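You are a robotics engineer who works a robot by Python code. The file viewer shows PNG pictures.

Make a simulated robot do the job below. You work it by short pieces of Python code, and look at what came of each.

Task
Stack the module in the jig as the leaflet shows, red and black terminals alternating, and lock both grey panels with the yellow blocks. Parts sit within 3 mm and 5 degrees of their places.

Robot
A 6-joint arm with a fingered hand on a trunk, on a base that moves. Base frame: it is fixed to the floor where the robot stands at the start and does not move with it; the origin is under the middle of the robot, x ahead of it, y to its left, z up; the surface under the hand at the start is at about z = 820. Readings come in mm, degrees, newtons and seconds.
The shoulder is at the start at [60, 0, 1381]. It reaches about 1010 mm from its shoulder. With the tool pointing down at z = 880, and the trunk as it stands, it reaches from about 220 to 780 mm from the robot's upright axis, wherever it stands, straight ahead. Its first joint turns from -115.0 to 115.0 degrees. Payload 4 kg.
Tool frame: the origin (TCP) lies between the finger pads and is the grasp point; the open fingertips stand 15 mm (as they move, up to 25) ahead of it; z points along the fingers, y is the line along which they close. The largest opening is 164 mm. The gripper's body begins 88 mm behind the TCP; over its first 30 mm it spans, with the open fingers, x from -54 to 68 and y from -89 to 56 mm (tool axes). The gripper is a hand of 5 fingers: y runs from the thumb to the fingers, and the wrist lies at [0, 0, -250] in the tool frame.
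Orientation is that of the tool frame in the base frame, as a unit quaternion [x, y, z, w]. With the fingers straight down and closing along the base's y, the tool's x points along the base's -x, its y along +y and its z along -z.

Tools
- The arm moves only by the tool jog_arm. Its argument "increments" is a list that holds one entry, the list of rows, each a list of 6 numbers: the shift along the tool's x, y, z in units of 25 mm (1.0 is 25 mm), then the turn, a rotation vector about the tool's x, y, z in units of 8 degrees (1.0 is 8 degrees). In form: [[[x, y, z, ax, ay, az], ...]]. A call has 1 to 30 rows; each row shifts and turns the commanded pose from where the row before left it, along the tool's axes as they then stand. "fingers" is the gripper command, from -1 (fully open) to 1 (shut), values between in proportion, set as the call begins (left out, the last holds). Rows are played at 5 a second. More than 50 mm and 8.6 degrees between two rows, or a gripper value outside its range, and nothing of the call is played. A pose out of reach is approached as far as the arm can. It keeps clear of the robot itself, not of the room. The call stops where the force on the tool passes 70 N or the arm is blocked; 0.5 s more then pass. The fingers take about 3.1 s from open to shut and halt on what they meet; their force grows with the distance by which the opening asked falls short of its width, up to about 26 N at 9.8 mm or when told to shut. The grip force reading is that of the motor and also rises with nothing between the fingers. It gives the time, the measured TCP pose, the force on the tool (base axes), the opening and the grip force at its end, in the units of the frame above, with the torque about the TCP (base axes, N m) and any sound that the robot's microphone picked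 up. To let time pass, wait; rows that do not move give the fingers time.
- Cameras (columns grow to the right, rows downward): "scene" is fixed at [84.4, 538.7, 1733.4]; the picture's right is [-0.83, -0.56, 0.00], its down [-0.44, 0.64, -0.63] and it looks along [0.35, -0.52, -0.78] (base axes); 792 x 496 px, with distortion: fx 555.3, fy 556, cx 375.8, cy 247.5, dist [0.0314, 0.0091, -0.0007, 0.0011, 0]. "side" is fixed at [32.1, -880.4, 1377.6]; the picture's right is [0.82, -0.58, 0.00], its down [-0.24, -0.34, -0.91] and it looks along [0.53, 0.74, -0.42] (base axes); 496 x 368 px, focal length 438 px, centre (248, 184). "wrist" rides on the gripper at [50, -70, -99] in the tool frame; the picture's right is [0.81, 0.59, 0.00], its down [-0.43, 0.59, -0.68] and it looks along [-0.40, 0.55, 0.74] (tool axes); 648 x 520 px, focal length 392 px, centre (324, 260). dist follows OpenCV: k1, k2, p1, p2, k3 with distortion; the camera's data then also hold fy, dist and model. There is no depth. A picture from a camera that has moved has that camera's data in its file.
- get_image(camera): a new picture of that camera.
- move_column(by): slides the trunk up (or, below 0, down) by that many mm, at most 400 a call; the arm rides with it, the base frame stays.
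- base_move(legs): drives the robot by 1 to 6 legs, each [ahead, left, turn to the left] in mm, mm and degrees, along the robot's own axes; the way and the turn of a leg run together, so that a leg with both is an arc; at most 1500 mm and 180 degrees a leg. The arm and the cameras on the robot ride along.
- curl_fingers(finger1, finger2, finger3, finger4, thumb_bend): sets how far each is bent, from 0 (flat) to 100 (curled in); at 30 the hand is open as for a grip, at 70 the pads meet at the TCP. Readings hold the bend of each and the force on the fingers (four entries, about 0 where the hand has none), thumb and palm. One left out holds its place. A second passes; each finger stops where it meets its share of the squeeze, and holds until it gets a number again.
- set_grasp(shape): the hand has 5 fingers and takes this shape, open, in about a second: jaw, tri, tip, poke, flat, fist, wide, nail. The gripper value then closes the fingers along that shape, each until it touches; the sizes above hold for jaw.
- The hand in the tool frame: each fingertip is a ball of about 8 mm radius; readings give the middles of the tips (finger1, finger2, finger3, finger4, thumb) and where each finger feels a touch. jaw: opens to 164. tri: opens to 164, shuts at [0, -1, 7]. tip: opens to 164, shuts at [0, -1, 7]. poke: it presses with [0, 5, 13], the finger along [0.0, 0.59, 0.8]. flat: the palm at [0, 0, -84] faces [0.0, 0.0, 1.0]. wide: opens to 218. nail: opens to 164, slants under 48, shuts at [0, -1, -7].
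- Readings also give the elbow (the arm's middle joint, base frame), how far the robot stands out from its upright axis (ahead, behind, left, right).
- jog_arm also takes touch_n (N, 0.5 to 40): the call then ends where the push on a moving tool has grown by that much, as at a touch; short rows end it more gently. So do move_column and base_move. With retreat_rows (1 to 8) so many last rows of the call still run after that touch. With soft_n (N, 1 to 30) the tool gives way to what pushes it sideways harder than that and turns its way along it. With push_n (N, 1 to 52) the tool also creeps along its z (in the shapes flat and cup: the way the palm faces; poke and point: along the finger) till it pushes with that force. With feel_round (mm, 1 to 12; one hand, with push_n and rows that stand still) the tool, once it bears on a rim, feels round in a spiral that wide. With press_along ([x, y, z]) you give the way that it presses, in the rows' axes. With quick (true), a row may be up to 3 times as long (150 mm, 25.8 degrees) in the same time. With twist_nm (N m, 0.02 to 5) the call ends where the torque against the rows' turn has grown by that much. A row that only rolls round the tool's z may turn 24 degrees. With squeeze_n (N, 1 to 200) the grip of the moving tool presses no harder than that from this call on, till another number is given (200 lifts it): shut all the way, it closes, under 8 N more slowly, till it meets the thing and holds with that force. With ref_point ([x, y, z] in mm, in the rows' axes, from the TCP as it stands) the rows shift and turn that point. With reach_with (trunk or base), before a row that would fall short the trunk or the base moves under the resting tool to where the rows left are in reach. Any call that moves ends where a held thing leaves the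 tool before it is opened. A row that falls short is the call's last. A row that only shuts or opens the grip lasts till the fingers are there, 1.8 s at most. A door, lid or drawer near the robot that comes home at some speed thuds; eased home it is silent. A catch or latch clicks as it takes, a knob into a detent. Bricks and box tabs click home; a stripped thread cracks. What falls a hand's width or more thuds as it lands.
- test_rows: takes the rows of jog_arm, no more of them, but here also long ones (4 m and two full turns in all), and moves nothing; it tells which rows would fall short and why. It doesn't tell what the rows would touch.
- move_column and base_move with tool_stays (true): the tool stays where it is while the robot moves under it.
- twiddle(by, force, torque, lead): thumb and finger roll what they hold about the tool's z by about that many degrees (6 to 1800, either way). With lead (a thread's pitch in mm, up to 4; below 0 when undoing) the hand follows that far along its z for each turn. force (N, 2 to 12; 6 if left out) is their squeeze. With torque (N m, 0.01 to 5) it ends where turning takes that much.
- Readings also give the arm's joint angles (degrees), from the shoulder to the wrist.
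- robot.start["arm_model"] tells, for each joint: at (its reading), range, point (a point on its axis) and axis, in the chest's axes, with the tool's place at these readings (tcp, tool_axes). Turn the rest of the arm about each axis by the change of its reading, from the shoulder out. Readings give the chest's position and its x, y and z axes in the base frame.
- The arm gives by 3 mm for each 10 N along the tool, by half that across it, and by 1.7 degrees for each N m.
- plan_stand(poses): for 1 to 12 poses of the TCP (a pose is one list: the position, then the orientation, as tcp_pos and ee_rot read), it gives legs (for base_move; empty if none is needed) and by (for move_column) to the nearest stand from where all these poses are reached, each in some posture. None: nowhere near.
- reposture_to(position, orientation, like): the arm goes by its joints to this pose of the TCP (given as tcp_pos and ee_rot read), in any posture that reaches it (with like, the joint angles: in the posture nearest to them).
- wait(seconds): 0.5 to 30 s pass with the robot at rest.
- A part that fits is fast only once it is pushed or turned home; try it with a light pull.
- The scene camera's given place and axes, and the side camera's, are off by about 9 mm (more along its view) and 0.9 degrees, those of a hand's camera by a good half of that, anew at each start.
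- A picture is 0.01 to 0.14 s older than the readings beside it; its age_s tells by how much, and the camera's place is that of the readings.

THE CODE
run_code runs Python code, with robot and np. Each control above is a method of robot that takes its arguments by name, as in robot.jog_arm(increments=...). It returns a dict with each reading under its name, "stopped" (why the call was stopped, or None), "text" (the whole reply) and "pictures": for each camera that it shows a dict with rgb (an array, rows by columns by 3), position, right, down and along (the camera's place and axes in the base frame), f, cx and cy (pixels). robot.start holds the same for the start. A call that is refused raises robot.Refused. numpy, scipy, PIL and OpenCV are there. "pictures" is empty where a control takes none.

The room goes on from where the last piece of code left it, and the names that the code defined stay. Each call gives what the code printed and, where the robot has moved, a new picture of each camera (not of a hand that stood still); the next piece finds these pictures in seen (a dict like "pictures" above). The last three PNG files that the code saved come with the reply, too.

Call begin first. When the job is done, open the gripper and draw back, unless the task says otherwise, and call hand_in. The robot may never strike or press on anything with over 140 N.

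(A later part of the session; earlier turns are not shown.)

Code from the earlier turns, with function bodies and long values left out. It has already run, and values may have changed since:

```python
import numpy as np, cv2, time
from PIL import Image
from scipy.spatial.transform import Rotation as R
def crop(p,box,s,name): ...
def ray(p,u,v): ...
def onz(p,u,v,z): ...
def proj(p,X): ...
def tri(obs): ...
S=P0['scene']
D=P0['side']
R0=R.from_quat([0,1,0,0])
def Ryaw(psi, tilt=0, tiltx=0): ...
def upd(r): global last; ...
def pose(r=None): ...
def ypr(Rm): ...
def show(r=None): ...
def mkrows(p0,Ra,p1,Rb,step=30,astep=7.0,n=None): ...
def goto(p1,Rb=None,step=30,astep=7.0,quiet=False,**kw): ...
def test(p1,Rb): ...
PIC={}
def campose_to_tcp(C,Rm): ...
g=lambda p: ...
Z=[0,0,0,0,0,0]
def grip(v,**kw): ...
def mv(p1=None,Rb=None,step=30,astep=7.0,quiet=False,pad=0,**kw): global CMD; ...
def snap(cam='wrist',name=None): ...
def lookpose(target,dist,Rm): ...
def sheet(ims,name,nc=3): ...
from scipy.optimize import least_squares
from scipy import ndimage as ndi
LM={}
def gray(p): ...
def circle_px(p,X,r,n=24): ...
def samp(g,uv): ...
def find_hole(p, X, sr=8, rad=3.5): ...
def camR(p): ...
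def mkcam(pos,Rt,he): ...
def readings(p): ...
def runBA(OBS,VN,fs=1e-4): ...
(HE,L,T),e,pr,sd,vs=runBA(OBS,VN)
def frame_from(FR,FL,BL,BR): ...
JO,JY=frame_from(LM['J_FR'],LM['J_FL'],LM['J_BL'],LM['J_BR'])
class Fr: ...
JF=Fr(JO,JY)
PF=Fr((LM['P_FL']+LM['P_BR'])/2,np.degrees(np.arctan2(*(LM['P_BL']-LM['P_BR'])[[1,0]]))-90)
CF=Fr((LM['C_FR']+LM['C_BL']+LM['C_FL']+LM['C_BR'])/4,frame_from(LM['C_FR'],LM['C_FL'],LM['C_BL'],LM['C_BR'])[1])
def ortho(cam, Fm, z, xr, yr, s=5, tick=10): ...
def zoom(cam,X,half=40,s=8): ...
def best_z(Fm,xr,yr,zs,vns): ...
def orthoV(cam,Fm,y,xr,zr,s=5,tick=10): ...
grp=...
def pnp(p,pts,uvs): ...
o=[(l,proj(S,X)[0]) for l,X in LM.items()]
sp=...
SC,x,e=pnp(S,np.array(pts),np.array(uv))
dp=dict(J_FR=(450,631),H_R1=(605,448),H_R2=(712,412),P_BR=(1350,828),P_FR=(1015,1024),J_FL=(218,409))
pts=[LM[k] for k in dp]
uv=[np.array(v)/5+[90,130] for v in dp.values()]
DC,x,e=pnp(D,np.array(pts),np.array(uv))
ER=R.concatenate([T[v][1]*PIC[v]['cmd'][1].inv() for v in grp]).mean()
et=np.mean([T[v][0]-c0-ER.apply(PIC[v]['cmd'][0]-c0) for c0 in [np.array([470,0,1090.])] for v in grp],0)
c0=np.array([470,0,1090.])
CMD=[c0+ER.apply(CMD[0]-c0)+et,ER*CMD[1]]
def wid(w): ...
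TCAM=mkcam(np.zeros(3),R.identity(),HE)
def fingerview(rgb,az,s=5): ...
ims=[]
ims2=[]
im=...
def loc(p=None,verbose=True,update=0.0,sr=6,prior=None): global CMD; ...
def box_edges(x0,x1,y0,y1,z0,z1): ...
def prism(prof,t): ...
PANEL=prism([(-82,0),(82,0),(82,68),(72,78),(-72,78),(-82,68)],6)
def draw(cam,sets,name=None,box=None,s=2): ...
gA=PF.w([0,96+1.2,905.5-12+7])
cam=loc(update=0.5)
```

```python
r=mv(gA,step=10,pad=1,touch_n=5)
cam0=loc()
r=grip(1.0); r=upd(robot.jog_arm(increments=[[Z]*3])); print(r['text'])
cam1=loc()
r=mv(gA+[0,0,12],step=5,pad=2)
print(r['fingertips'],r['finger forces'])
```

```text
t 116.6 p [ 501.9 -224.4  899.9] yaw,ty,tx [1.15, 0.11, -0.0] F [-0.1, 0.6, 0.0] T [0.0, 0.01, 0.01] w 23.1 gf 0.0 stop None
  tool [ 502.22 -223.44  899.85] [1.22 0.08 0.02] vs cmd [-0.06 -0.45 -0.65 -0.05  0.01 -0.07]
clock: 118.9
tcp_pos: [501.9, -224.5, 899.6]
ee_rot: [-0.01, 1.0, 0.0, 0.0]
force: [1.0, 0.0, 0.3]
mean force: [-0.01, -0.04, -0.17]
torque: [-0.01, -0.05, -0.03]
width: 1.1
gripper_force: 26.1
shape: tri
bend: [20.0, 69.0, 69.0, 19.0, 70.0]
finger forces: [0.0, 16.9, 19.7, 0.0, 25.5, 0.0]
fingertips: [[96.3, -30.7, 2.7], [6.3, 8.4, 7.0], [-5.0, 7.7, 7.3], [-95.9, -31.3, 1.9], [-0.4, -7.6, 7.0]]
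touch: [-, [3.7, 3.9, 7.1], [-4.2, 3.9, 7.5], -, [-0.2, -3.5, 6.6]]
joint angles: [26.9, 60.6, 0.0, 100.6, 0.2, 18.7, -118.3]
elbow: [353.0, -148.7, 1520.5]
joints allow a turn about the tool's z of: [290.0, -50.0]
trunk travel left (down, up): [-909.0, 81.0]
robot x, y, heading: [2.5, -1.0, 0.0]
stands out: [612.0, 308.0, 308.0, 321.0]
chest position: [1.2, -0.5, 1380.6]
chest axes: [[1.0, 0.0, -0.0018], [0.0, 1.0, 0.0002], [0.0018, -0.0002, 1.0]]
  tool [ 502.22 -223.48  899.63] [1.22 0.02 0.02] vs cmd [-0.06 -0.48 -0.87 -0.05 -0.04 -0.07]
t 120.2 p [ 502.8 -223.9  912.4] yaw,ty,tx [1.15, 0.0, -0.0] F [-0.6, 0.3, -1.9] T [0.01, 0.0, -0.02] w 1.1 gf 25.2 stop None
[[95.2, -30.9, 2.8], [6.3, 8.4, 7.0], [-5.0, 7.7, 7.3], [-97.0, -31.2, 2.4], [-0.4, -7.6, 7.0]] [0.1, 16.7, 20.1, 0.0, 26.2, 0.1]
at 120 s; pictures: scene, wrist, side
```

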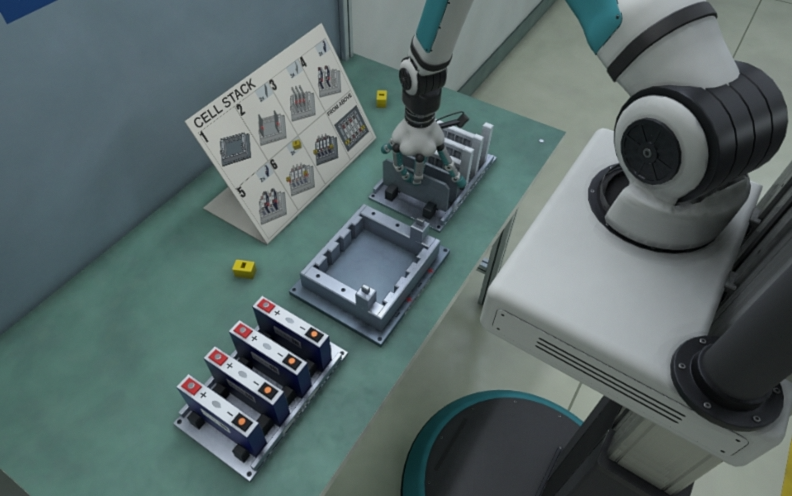

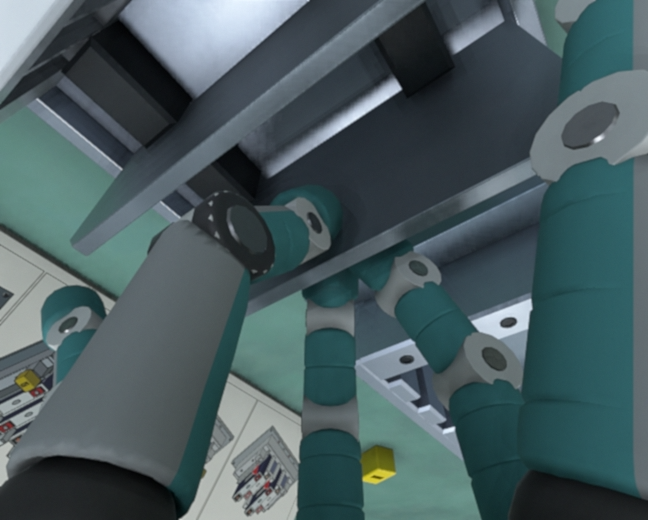

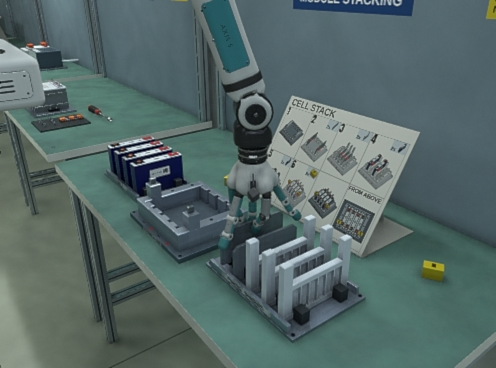

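```python
def rel(Ta,Tb):  # pose b in frame a
    return Ta[1].inv().apply(Tb[0]-Ta[0]),Ta[1].inv()*Tb[1]
def comp(Ta,Tb): return Ta[0]+Ta[1].apply(Tb[0]),Ta[1]*Tb[1]
def inv(Ta): return -Ta[1].inv().apply(Ta[0]),Ta[1].inv()
INH=rel(cam1['T'],(PF.w([0,96,827.5]),PF.R)); print(INH[0])
r=mv(gA+[0,0,45],step=8)
r=mv(gA+[0,0,125],step=20,pad=3); print(r['mean force'])
p=snap('wrist'); cam=loc(p,update=0.5)
draw(dict(TCAM,rgb=p['rgb']),[(PANEL,INH,(255,0,0))],'a.png');
```

```text
[-0.1  -0.74 72.13]
t 121.6 p [ 502.5 -223.6  944.6] yaw,ty,tx [1.15, 0.0, -0.0] F [0.5, -1.0, -1.3] T [0.01, 0.0, 0.03] w 0.9 gf 25.8 stop None
t 123.1 p [ 504.  -223.5 1025.9] yaw,ty,tx [1.15, 0.0, -0.0] F [0.2, -0.6, -2.2] T [-0.01, 0.01, 0.04] w 1.2 gf 26.0 stop None
[-0.07, 0.02, -1.82]
loc P_FL:0.0 P_BL:0.0 sd [0.35 0.34 0.26]
  tool [ 503.42 -222.84 1024.99] [1.22 0.08 0.1 ] vs cmd [ 1.14  0.16 -0.51  0.02  0.01 -0.07]
at 123 s; pictures: scene, wrist, side, a.png
```

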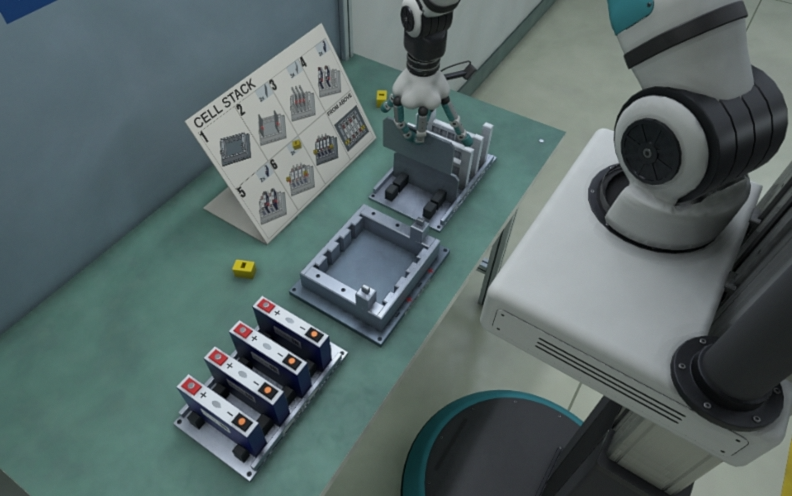

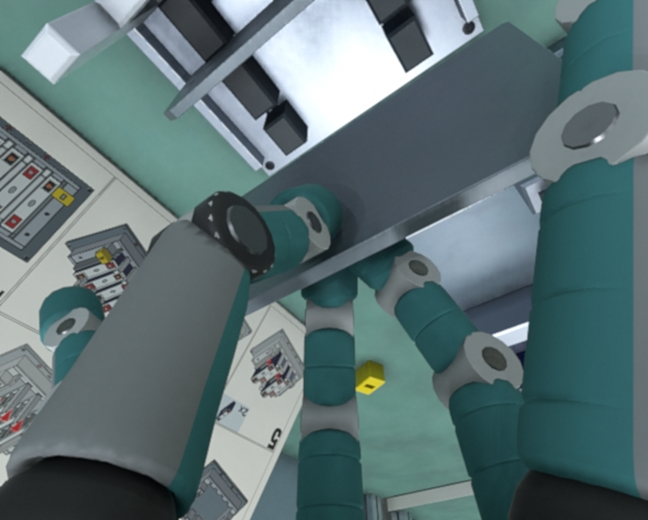

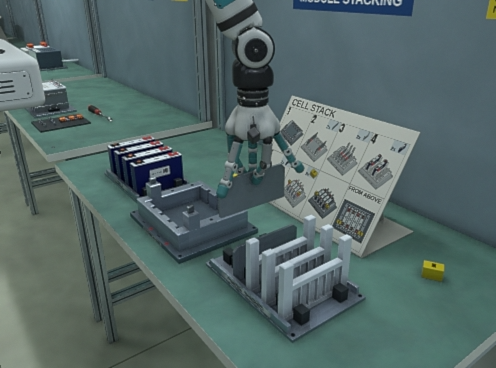

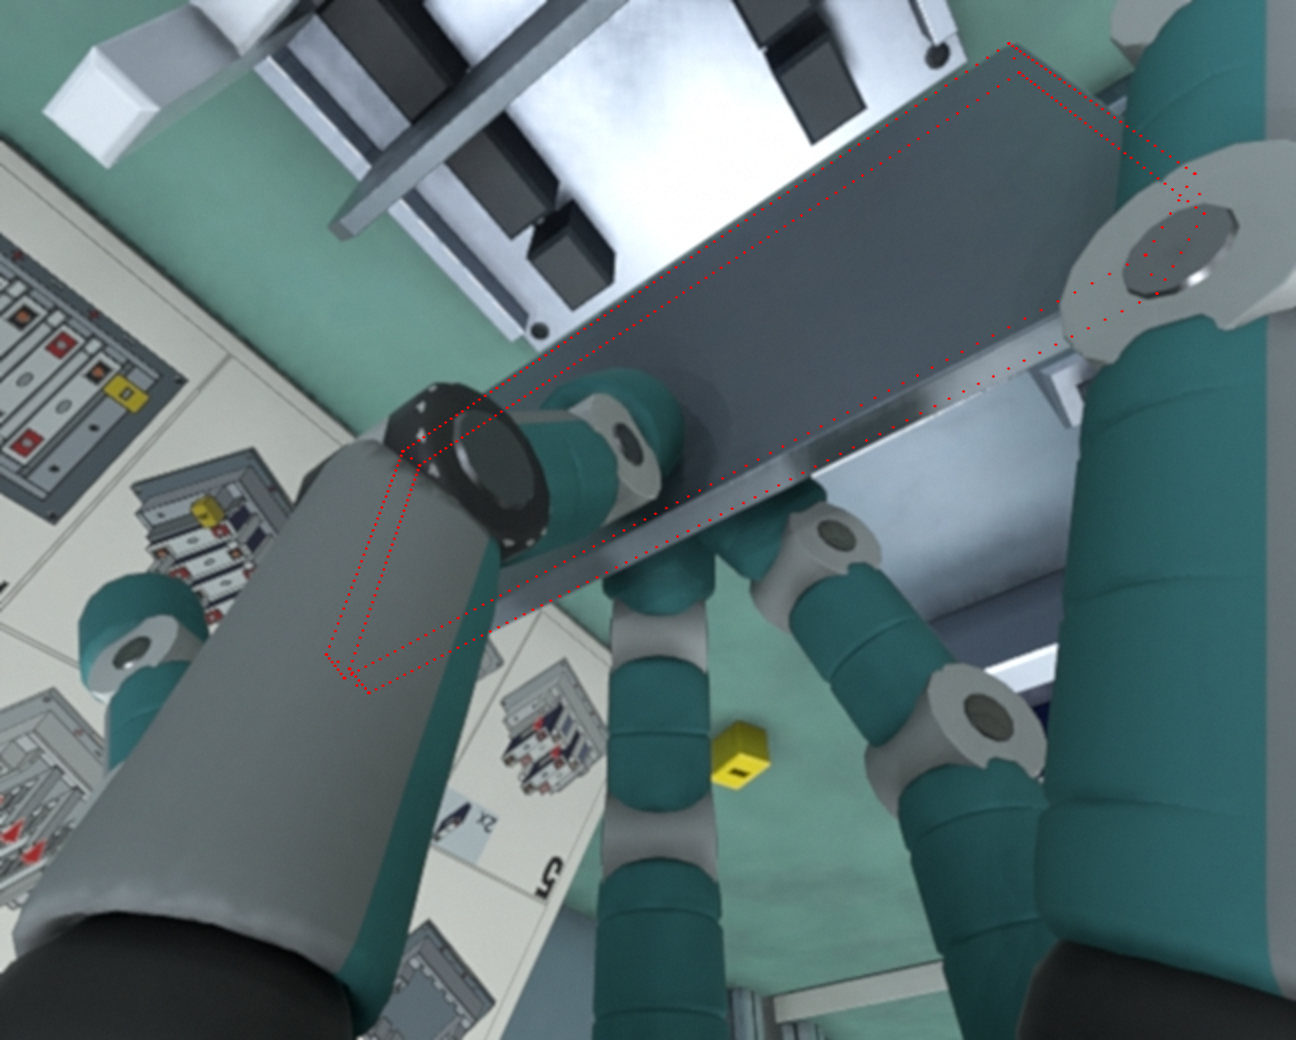

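```python
def edge_pts(cam,X,Xb,sr):
    uv=proj(cam,X); t=proj(cam,Xb)-uv; t/=np.linalg.norm(t,axis=1,keepdims=True); n=np.stack([-t[:,1],t[:,0]],1)
    ss=np.arange(-sr-1,sr+1.01,0.25)
    img=cam['rgb'].astype(np.float32)
    pr=0
    for k in(-1.5,-0.5,0.5,1.5):
        P=uv[:,None]+n[:,None]*ss[None,:,None]+k*t[:,None]
        pr=pr+np.stack([samp(img[...,c],P) for c in range(3)],-1)/4
    g=np.linalg.norm(ndi.gaussian_filter1d(pr,2,axis=1,order=1),axis=2)*4
    ismax=np.zeros_like(g,bool); ismax[:,4:-4]=(g[:,4:-4]>=g[:,3:-5])&(g[:,4:-4]>g[:,5:-3])
    sc=np.where(ismax,np.minimum(g,25)*np.exp(-0.5*(ss/sr)**2),0)
    i=sc.argmax(1); k=np.arange(len(i)); i=np.clip(i,1,len(ss)-2)
    a,b,c=g[k,i-1],g[k,i],g[k,i+1]
    d=ss[i]+0.25*np.clip(0.5*(a-c)/(a-2*b+c-1e-9),-1,1)
    ok=(sc[k,i]>3)&(uv[:,0]>3)&(uv[:,1]>3)&(uv[:,0]<cam['rgb'].shape[1]-3)&(uv[:,1]<cam['rgb'].shape[0]-3)
    return uv+n*d[:,None],n,ok
def efit(views,T0,sig=(1.5,1.5,0.5,1,1,1),piv=(0,0,0),srs=(4,2.5,1.5),spx=0.6,ds=3,verbose=True):
    piv=np.array(piv,float)
    def Tx(x):
        dR=R.from_rotvec(np.radians(x[3:])); return comp(T0,(x[:3]+piv-dR.apply(piv),dR))
    Sx=[]
    for cam,segs in views:
        A=[];B=[];I=[]
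        for j,(a,b) in enumerate(segs):
            a=np.array(a,float);b=np.array(b,float);n=max(2,int(np.linalg.norm(b-a)/ds))
            P=np.linspace(a,b,n);A.append(P);B.append(P+(b-a)/np.linalg.norm(b-a));I+=[j]*n
        Sx.append((cam,np.vstack(A),np.vstack(B),np.array(I)))
    x=np.zeros(6)
    for sr in srs:
        t,Rm=Tx(x); M=[edge_pts(cam,t+Rm.apply(A),t+Rm.apply(B),sr) for cam,A,B,I in Sx]
        def er(x):
            t,Rm=Tx(x); return [((proj(cam,t+Rm.apply(A))-m[0])*m[1]).sum(1)*m[2] for (cam,A,B,I),m in zip(Sx,M)]
        def res(x):
            e=np.concatenate(er(x)); c=sr/5
            return np.concatenate([np.sign(e)*np.sqrt(np.log1p((e/c)**2))*c/spx,x/np.array(sig)])
        s=least_squares(res,x); x=s.x
    if verbose:
        print('fit',x,'sd',np.sqrt(np.diag(np.linalg.inv(s.jac.T@s.jac))))
        for (cam,A,B,I),m,e in zip(Sx,M,er(x)):
            print('   ',' '.join('%d/%d:%.2f'%((m[2]&(I==j)&(abs(e)<0.6)).sum(),(I==j).sum(),np.median(e[m[2]&(I==j)]) if (m[2]&(I==j)).any() else 9) for j in range(I.max()+1)))
    return Tx(x)
PV=[((-80,-3,0),(35,-3,0)),((-82,-3,3),(-82,-3,38)),((-55,-3,78),(-20,-3,78)),((-55,3,78),(30,3,78)),((-10,-3,78),(35,-3,78))]
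def tcam(p): return dict(TCAM,rgb=p['rgb'])
def inh_report(INH):
    print('in hand: bottom',INH[0],'top',comp(INH,(np.array([0,0,70.]),R.identity()))[0],'rot(zyx)',(R0*INH[1]).as_euler('zyx',degrees=True))
INH0=INH
INH=efit([(tcam(p),PV)],INH0,piv=(0,0,66)); inh_report(INH0); inh_report(INH)
def tool_for(Tpart,INH): return comp(Tpart,inv(INH))
def slot(y,z,x=0,flip=False): return JF.w([x,y,z]),(JF.R*R.from_euler('z',-180,degrees=True) if flip else JF.R)
tp=tool_for(slot(-78.5,950),INH)
r=mv(*tp,step=20,pad=2)
p=snap('wrist'); cam=loc(p,update=0.5)
INH=efit([(tcam(p),PV)],INH0,piv=(0,0,66)); inh_report(INH)
draw(tcam(p),[(PANEL,INH,(255,0,0))],'a.png');
```

```text
fit [ 0.54  0.28  0.39 -1.69  0.6   0.33] sd [0.36 0.32 0.44 0.14 0.31 0.19]
    35/38:-0.01 7/11:-0.13 10/11:0.00 16/28:0.19 10/15:-0.15
in hand: bottom [-0.1  -0.74 72.13] top [-0.07 -0.72  2.13] rot(zyx) [ 0.12 -0.02 -0.02]
in hand: bottom [ 0.05 -2.42 71.7 ] top [-0.65 -0.32  1.74] rot(zyx) [ 0.45  0.57 -1.72]
t 125.2 p [ 468.6  -83.3 1021.9] yaw,ty,tx [1.27, -0.67, 1.5] F [0.4, -1.0, -2.1] T [0.0, -0.03, 0.0] w 1.2 gf 26.1 stop None
loc J_BR:0.1 H_R1:0.1 H_R2:0.1 H_L1:0.1 P_BL:0.0 sd [0.19 0.15 0.17]
  tool [ 467.25  -84.24 1021.79] [ 1.15 -0.55  1.38] vs cmd [-1.12  0.37  0.05 -0.35 -0.01  0.23]
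fit [-0.76  0.23  0.49 -0.73 -0.06 -0.86] sd [0.3  0.31 0.42 0.14 0.23 0.15]
    36/38:0.01 11/11:0.00 10/11:-0.46 27/28:0.22 14/15:-0.02
in hand: bottom [ 0.61 -1.35 71.63] top [ 0.7  -0.43  1.64] rot(zyx) [-0.74 -0.08 -0.75]
at 125 s; pictures: scene, wrist, side, a.png
```

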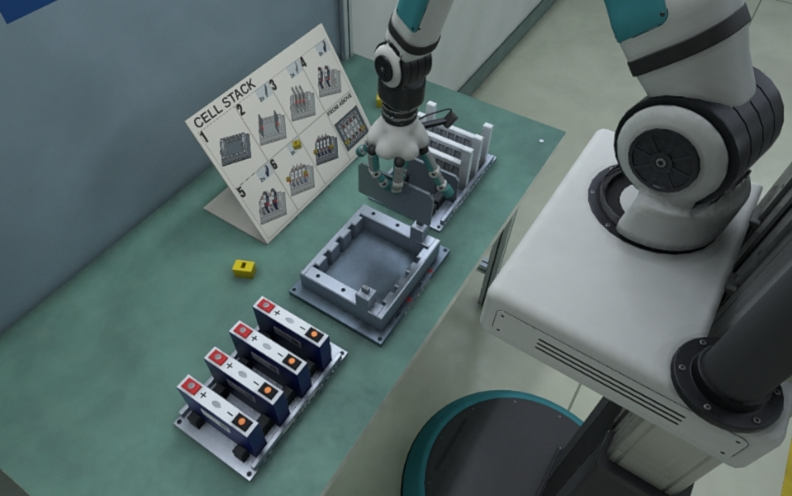

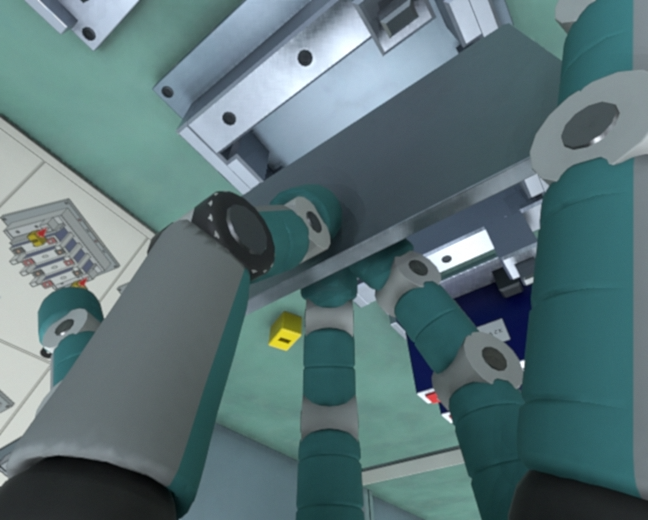

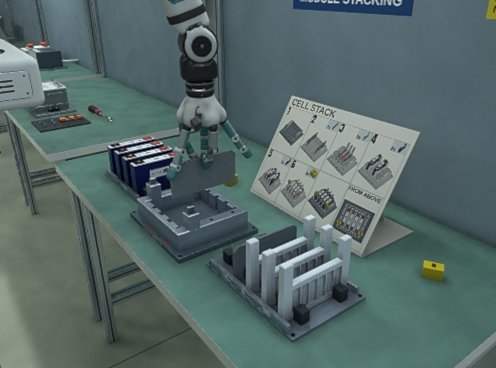

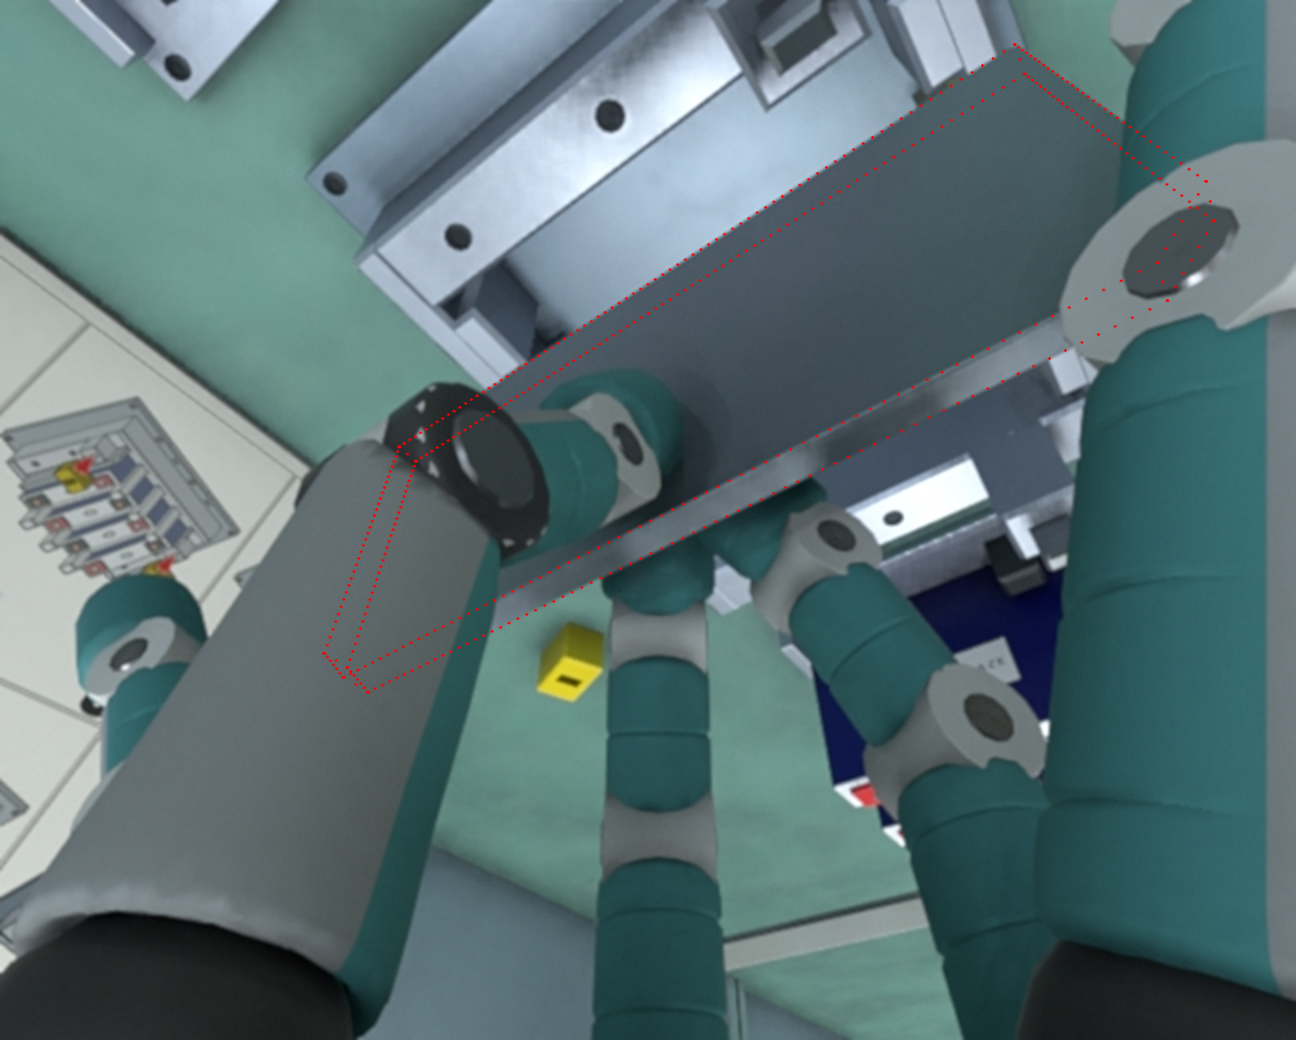

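```python
INHb=(np.array([0.3,-1.3,71.7]),R0.inv()*R.from_euler('zyx',[0,0,-0.7],degrees=True))
tp=tool_for(slot(-78.3,920),INHb)
r=mv(*tp,step=10,pad=2)
def allcams(update=0.0):
    p=snap('wrist'); cam=loc(p,update=update)
    return cam,dict(SC,rgb=snap('scene')['rgb']),dict(DC,rgb=snap('side')['rgb'])
def jrep(Tp):
    print('JIG frame: bottom',JF.l(Tp[0]),'rot zyx',(JF.R.inv()*Tp[1]).as_euler('zyx',degrees=True))
def zbox(cam,X,h):
    c=proj(cam,X)[0].astype(int); return (c[0]-h,c[1]-h,c[0]+h,c[1]+h)
def draw3(cams,E,Tp,zc=40):
    cam,sc,dc=cams
    draw(cam,[(E,Tp,(255,0,0))],'a.png')
    X=Tp[0]+[0,0,zc]
    Image.fromarray(np.hstack([draw(c,[(E,Tp,(255,0,0))],box=zbox(c,X,70),s=6) for c in(sc,dc)])).save('b.png')
cams=allcams(0.5)
PVs=[((-80,3,0),(80,3,0)),((-82,-3,3),(-82,-3,40)),((82,3,3),(82,3,65)),((20,-3,78),(70,-3,78))]
PVd=[((-80,-3,0),(80,-3,0)),((-82,3,3),(-82,3,40)),((82,-3,3),(82,-3,65)),((-70,3,78),(70,3,78))]
Tp=efit([(cams[0],PV),(cams[1],PVs),(cams[2],PVd)],comp(cams[0]['T'],INHb),piv=(0,0,66),srs=(2.5,1.5,1.5)); jrep(Tp)
inh_report(rel(cams[0]['T'],Tp))
draw3(cams,PANEL,Tp)
```

```text
t 126.5 p [470.4 -82.5 991.2] yaw,ty,tx [1.26, -0.22, 0.58] F [-0.2, -0.3, -3.2] T [0.01, 0.01, 0.0] w 0.3 gf 25.9 stop None
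loc J_BR:0.1 H_R1:0.1 H_R2:0.1 H_L1:0.0 P_BL:0.0 C_BR:0.1 sd [0.13 0.09 0.13]
  tool [468.96 -83.85 991.5 ] [ 1.17 -0.1   0.77] vs cmd [-0.36  0.39 -0.22  0.07 -0.11 -0.19]
fit [-0.47 -0.04 -0.62  1.23 -0.32 -1.  ] sd [0.17 0.12 0.15 0.07 0.13 0.09]
    38/38:0.02 11/11:0.02 10/11:-0.42 28/28:0.25 14/15:0.01
    50/53:0.05 9/12:-0.00 20/20:-0.03 5/16:-0.19
    49/53:-0.18 9/12:-0.02 12/20:-0.54 22/46:-0.04
JIG frame: bottom [ -0.29 -76.45 919.18] rot zyx [-1.19 -0.45  1.29]
in hand: bottom [ 0.39  0.06 72.32] top [ 0.79 -0.58  2.33] rot(zyx) [-1.   -0.33  0.53]
at 127 s; pictures: scene, wrist, side, a.png, b.png
```

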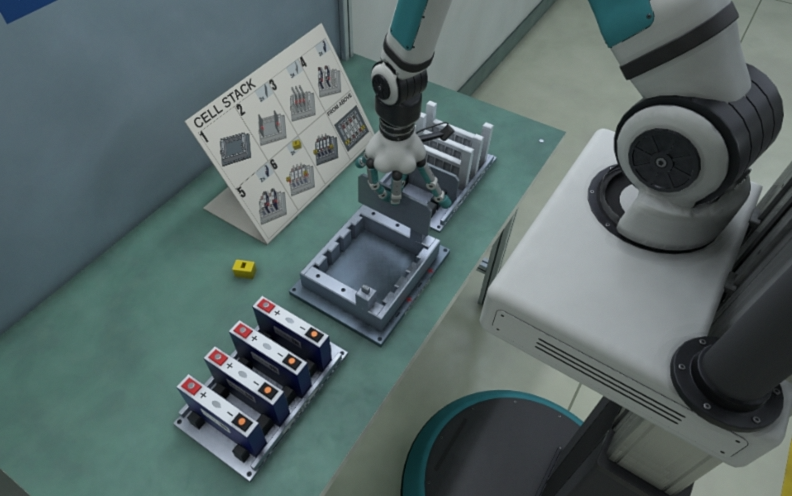

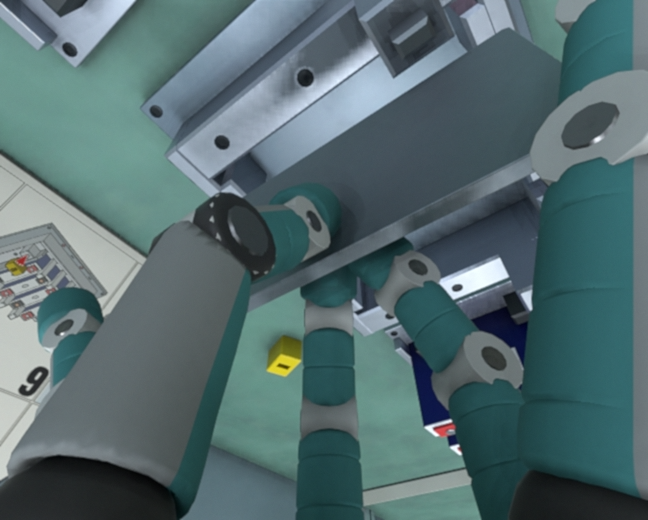

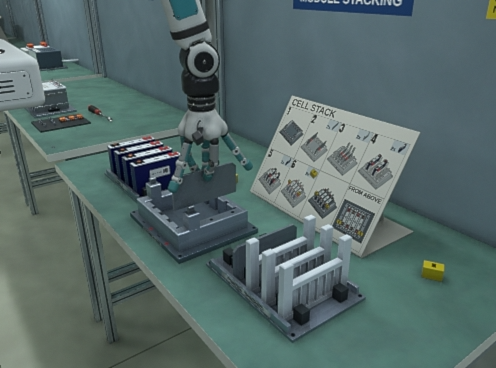

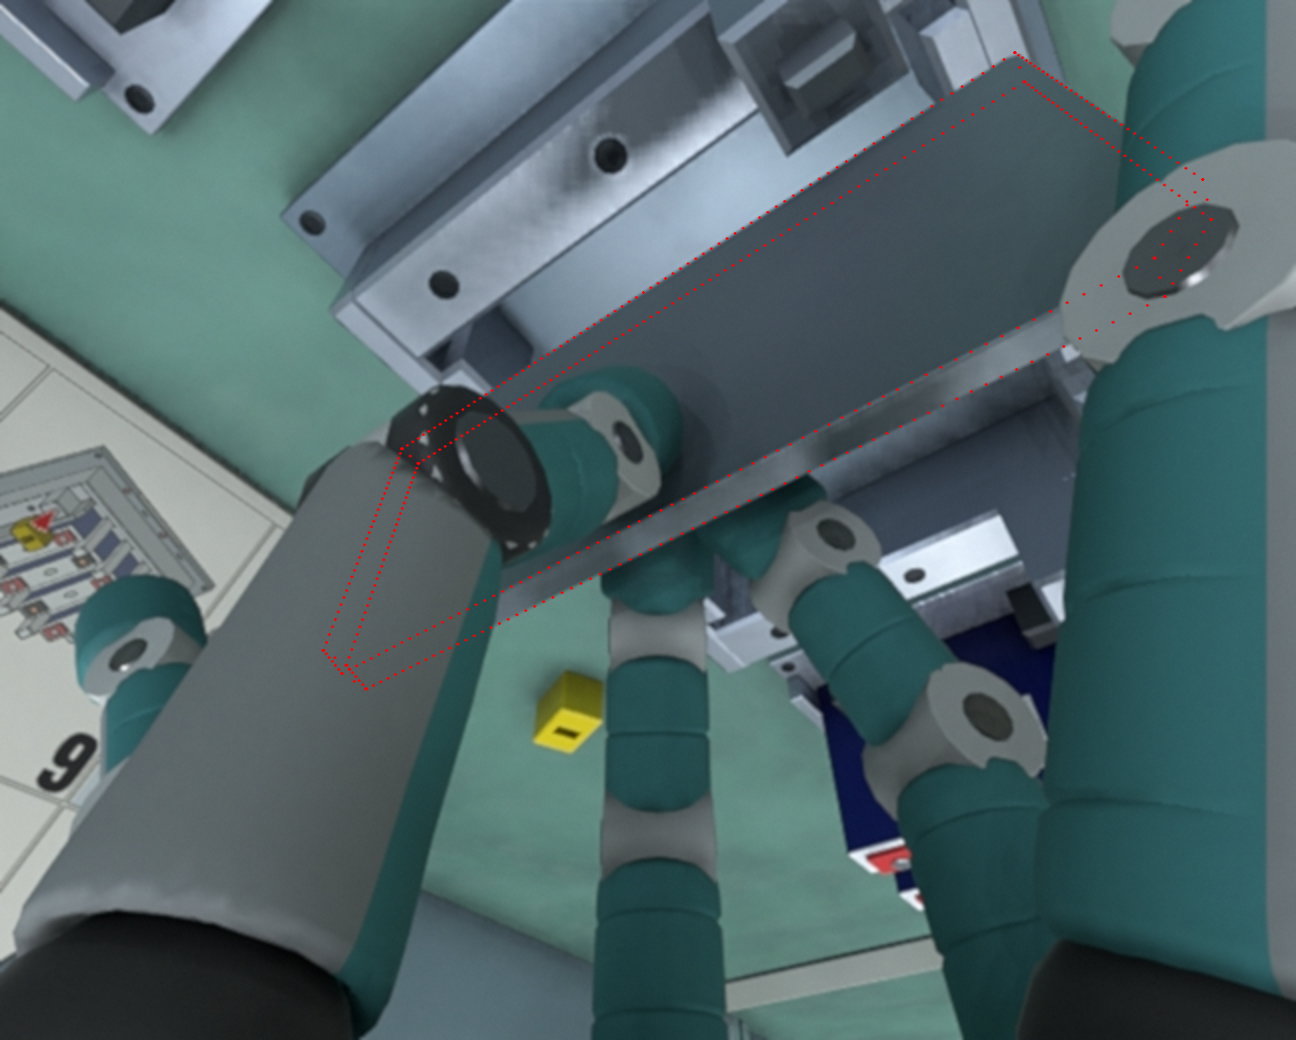

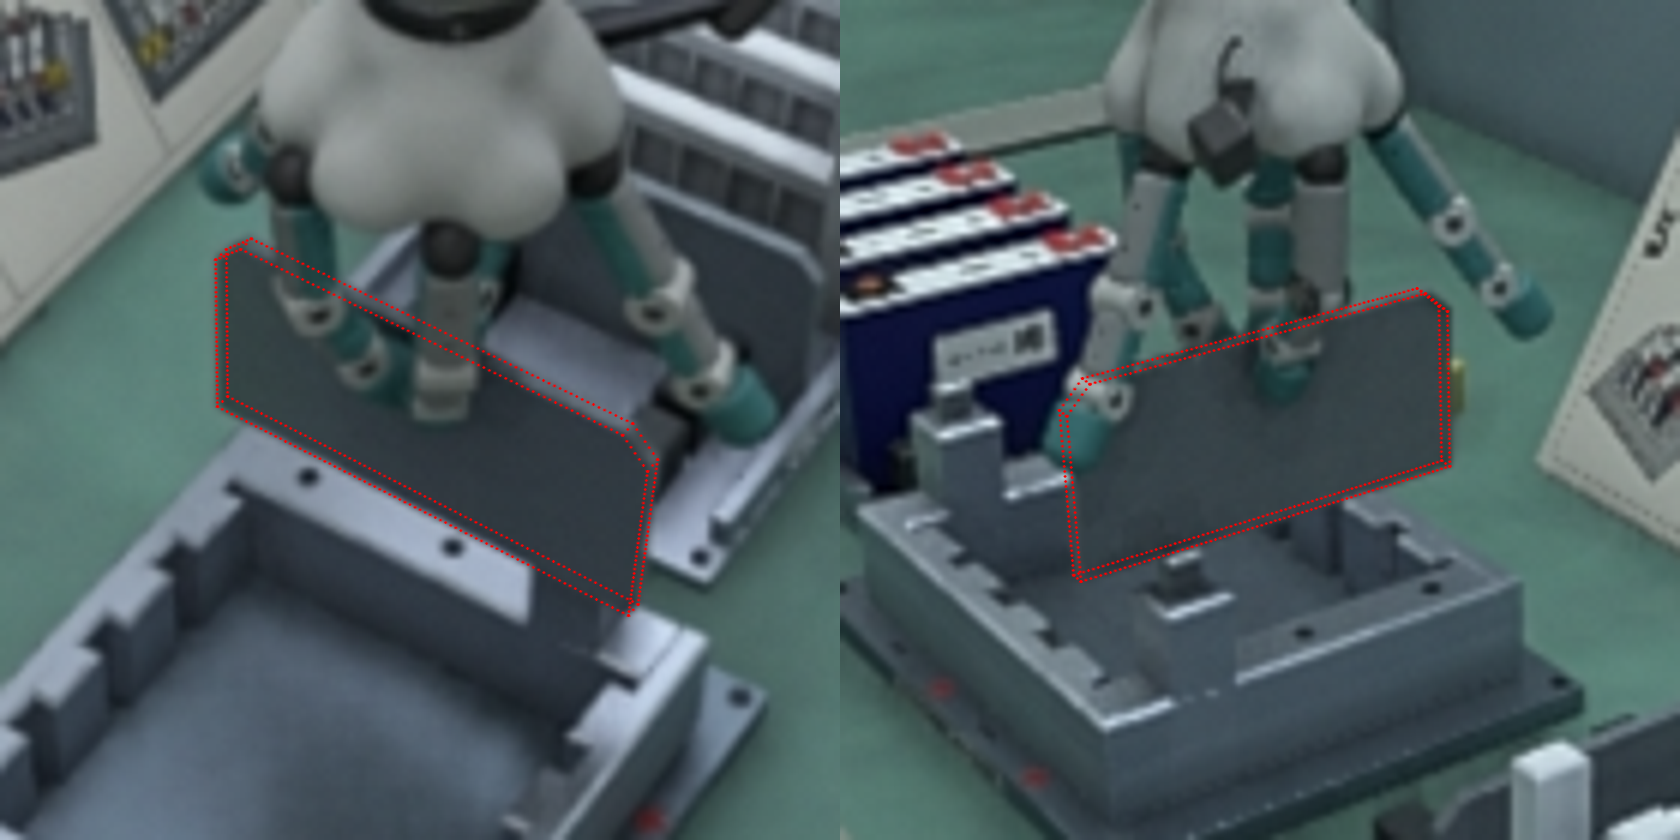

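```python
INH=rel(cams[0]['T'],Tp)
for i in range(4):
    r=upd(robot.wait(seconds=1.0))
    p=snap('wrist')
    I2=efit([(tcam(p),PV)],INH,sig=(1.5,1.5,0.3,1,0.3,1),piv=(0,0,66),srs=(3,2,1.5),verbose=False); inh_report(I2)
    print(r['width'],r['finger forces'],r['fingertips'],r.get('touch'))
```

```text
in hand: bottom [ 0.38  0.28 72.23] top [ 0.81 -0.7   2.24] rot(zyx) [-1.1  -0.35  0.8 ]
0.5 [0.0, 14.5, 20.5, 0.1, 26.7, 0.0] [[95.2, -30.9, 2.8], [5.9, 7.3, 7.3], [-4.3, 5.8, 7.4], [-98.0, -31.8, 1.2], [0.2, -8.9, 7.7]] [None, [4.7, 4.2, 7.0], [-3.9, 3.2, 7.2], None, [-1.0, -4.6, 6.5]]
in hand: bottom [ 0.31  0.25 72.22] top [ 0.84 -0.7   2.23] rot(zyx) [-1.05 -0.44  0.78]
0.6 [0.0, 14.6, 21.1, 0.1, 27.5, 0.0] [[95.2, -30.9, 2.8], [5.9, 7.3, 7.3], [-4.3, 5.8, 7.4], [-98.0, -31.8, 1.2], [0.2, -7.8, 7.1]] [None, [4.7, 4.1, 7.0], [-3.9, 2.8, 7.0], None, [0.5, -4.4, 6.8]]
in hand: bottom [ 0.32  0.1  72.22] top [ 0.84 -0.53  2.22] rot(zyx) [-1.05 -0.43  0.52]
0.7 [0.1, 14.9, 21.4, 0.0, 28.3, 0.0] [[95.2, -30.9, 2.8], [7.2, 6.9, 6.9], [-4.3, 5.8, 7.4], [-98.0, -31.8, 1.2], [0.2, -7.8, 7.1]] [None, [5.1, 3.3, 6.8], [-4.4, 3.8, 6.7], None, [-0.3, -4.2, 7.2]]
in hand: bottom [ 0.29  0.07 72.22] top [ 0.76 -0.58  2.23] rot(zyx) [-1.24 -0.39  0.53]
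0.7 [0.1, 14.2, 21.7, 0.0, 28.5, 0.0] [[95.2, -30.9, 2.8], [7.2, 6.9, 6.9], [-6.3, 7.5, 7.3], [-98.0, -31.8, 1.2], [0.2, -7.8, 7.1]] [None, [5.4, 2.9, 7.3], [-3.7, 2.7, 7.4], None, [-0.9, -4.7, 7.5]]
at 131 s; pictures: scene, wrist, side
```

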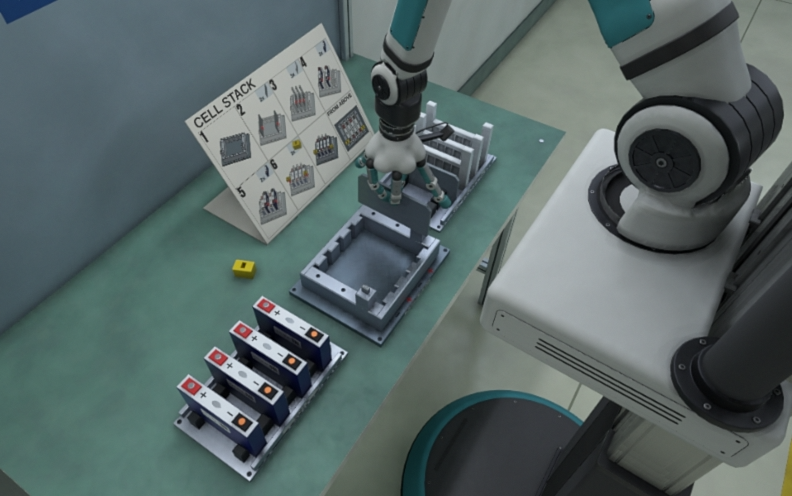

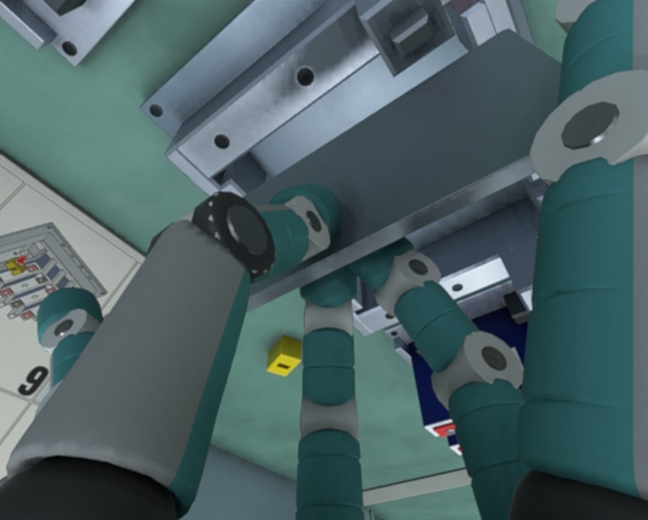

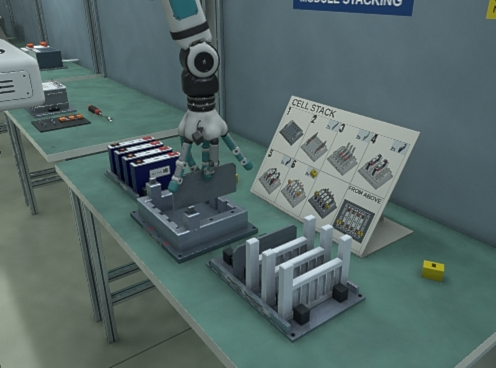

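```python
INH=I2
tp=tool_for(slot(-79.0,918),INH); r=mv(*tp,step=10)
tp=tool_for(slot(-79.3,884),INH); r=mv(*tp,step=6,pad=2,touch_n=4)
cams=allcams()
Tp=efit([(cams[0],PV),(cams[1],PVs),(cams[2],[PVd[2],PVd[3]])],comp(cams[0]['T'],INH),sig=(1,1,0.3,1,0.4,1),piv=(0,0,66),srs=(2.5,1.5,1.5)); jrep(Tp)
inh_report(rel(cams[0]['T'],Tp))
draw3(cams,PANEL,Tp)
```

```text
t 131.2 p [470.1 -85.1 990.9] yaw,ty,tx [2.75, 0.22, -0.58] F [-1.5, 0.4, -2.0] T [-0.01, -0.01, 0.03] w 0.8 gf 26.5 stop None
t 133.5 p [469.4 -84.8 954.7] yaw,ty,tx [2.98, 0.21, -0.58] F [0.0, 0.0, -2.1] T [0.0, 0.0, 0.0] w 0.3 gf 26.1 stop None
loc J_BR:0.1 H_R1:0.0 H_R2:0.0 H_L2:0.1 P_BL:0.1 C_BR:0.1 sd [0.09 0.07 0.13]
  tool [469.95 -84.7  955.75] [ 2.92  0.28 -0.49] vs cmd [ 0.15  0.33 -0.47  0.06 -0.08  0.32]
fit [ 0.01 -0.4  -0.07  0.93 -0.7  -0.15] sd [0.18 0.12 0.17 0.07 0.15 0.09]
    28/38:0.00 10/11:-0.04 11/11:-0.44 27/28:0.31 13/15:0.11
    39/53:0.08 12/12:-0.20 20/20:-0.06 7/16:-0.28
    1/20:-0.77 22/46:-0.31
JIG frame: bottom [  1.08 -78.22 883.48] rot zyx [ 0.18 -0.78  0.99]
in hand: bottom [-0.55  0.73 72.26] top [ 0.81 -1.04  2.3 ] rot(zyx) [-1.37 -1.11  1.45]
at 133 s; pictures: scene, wrist, side, a.png, b.png
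```

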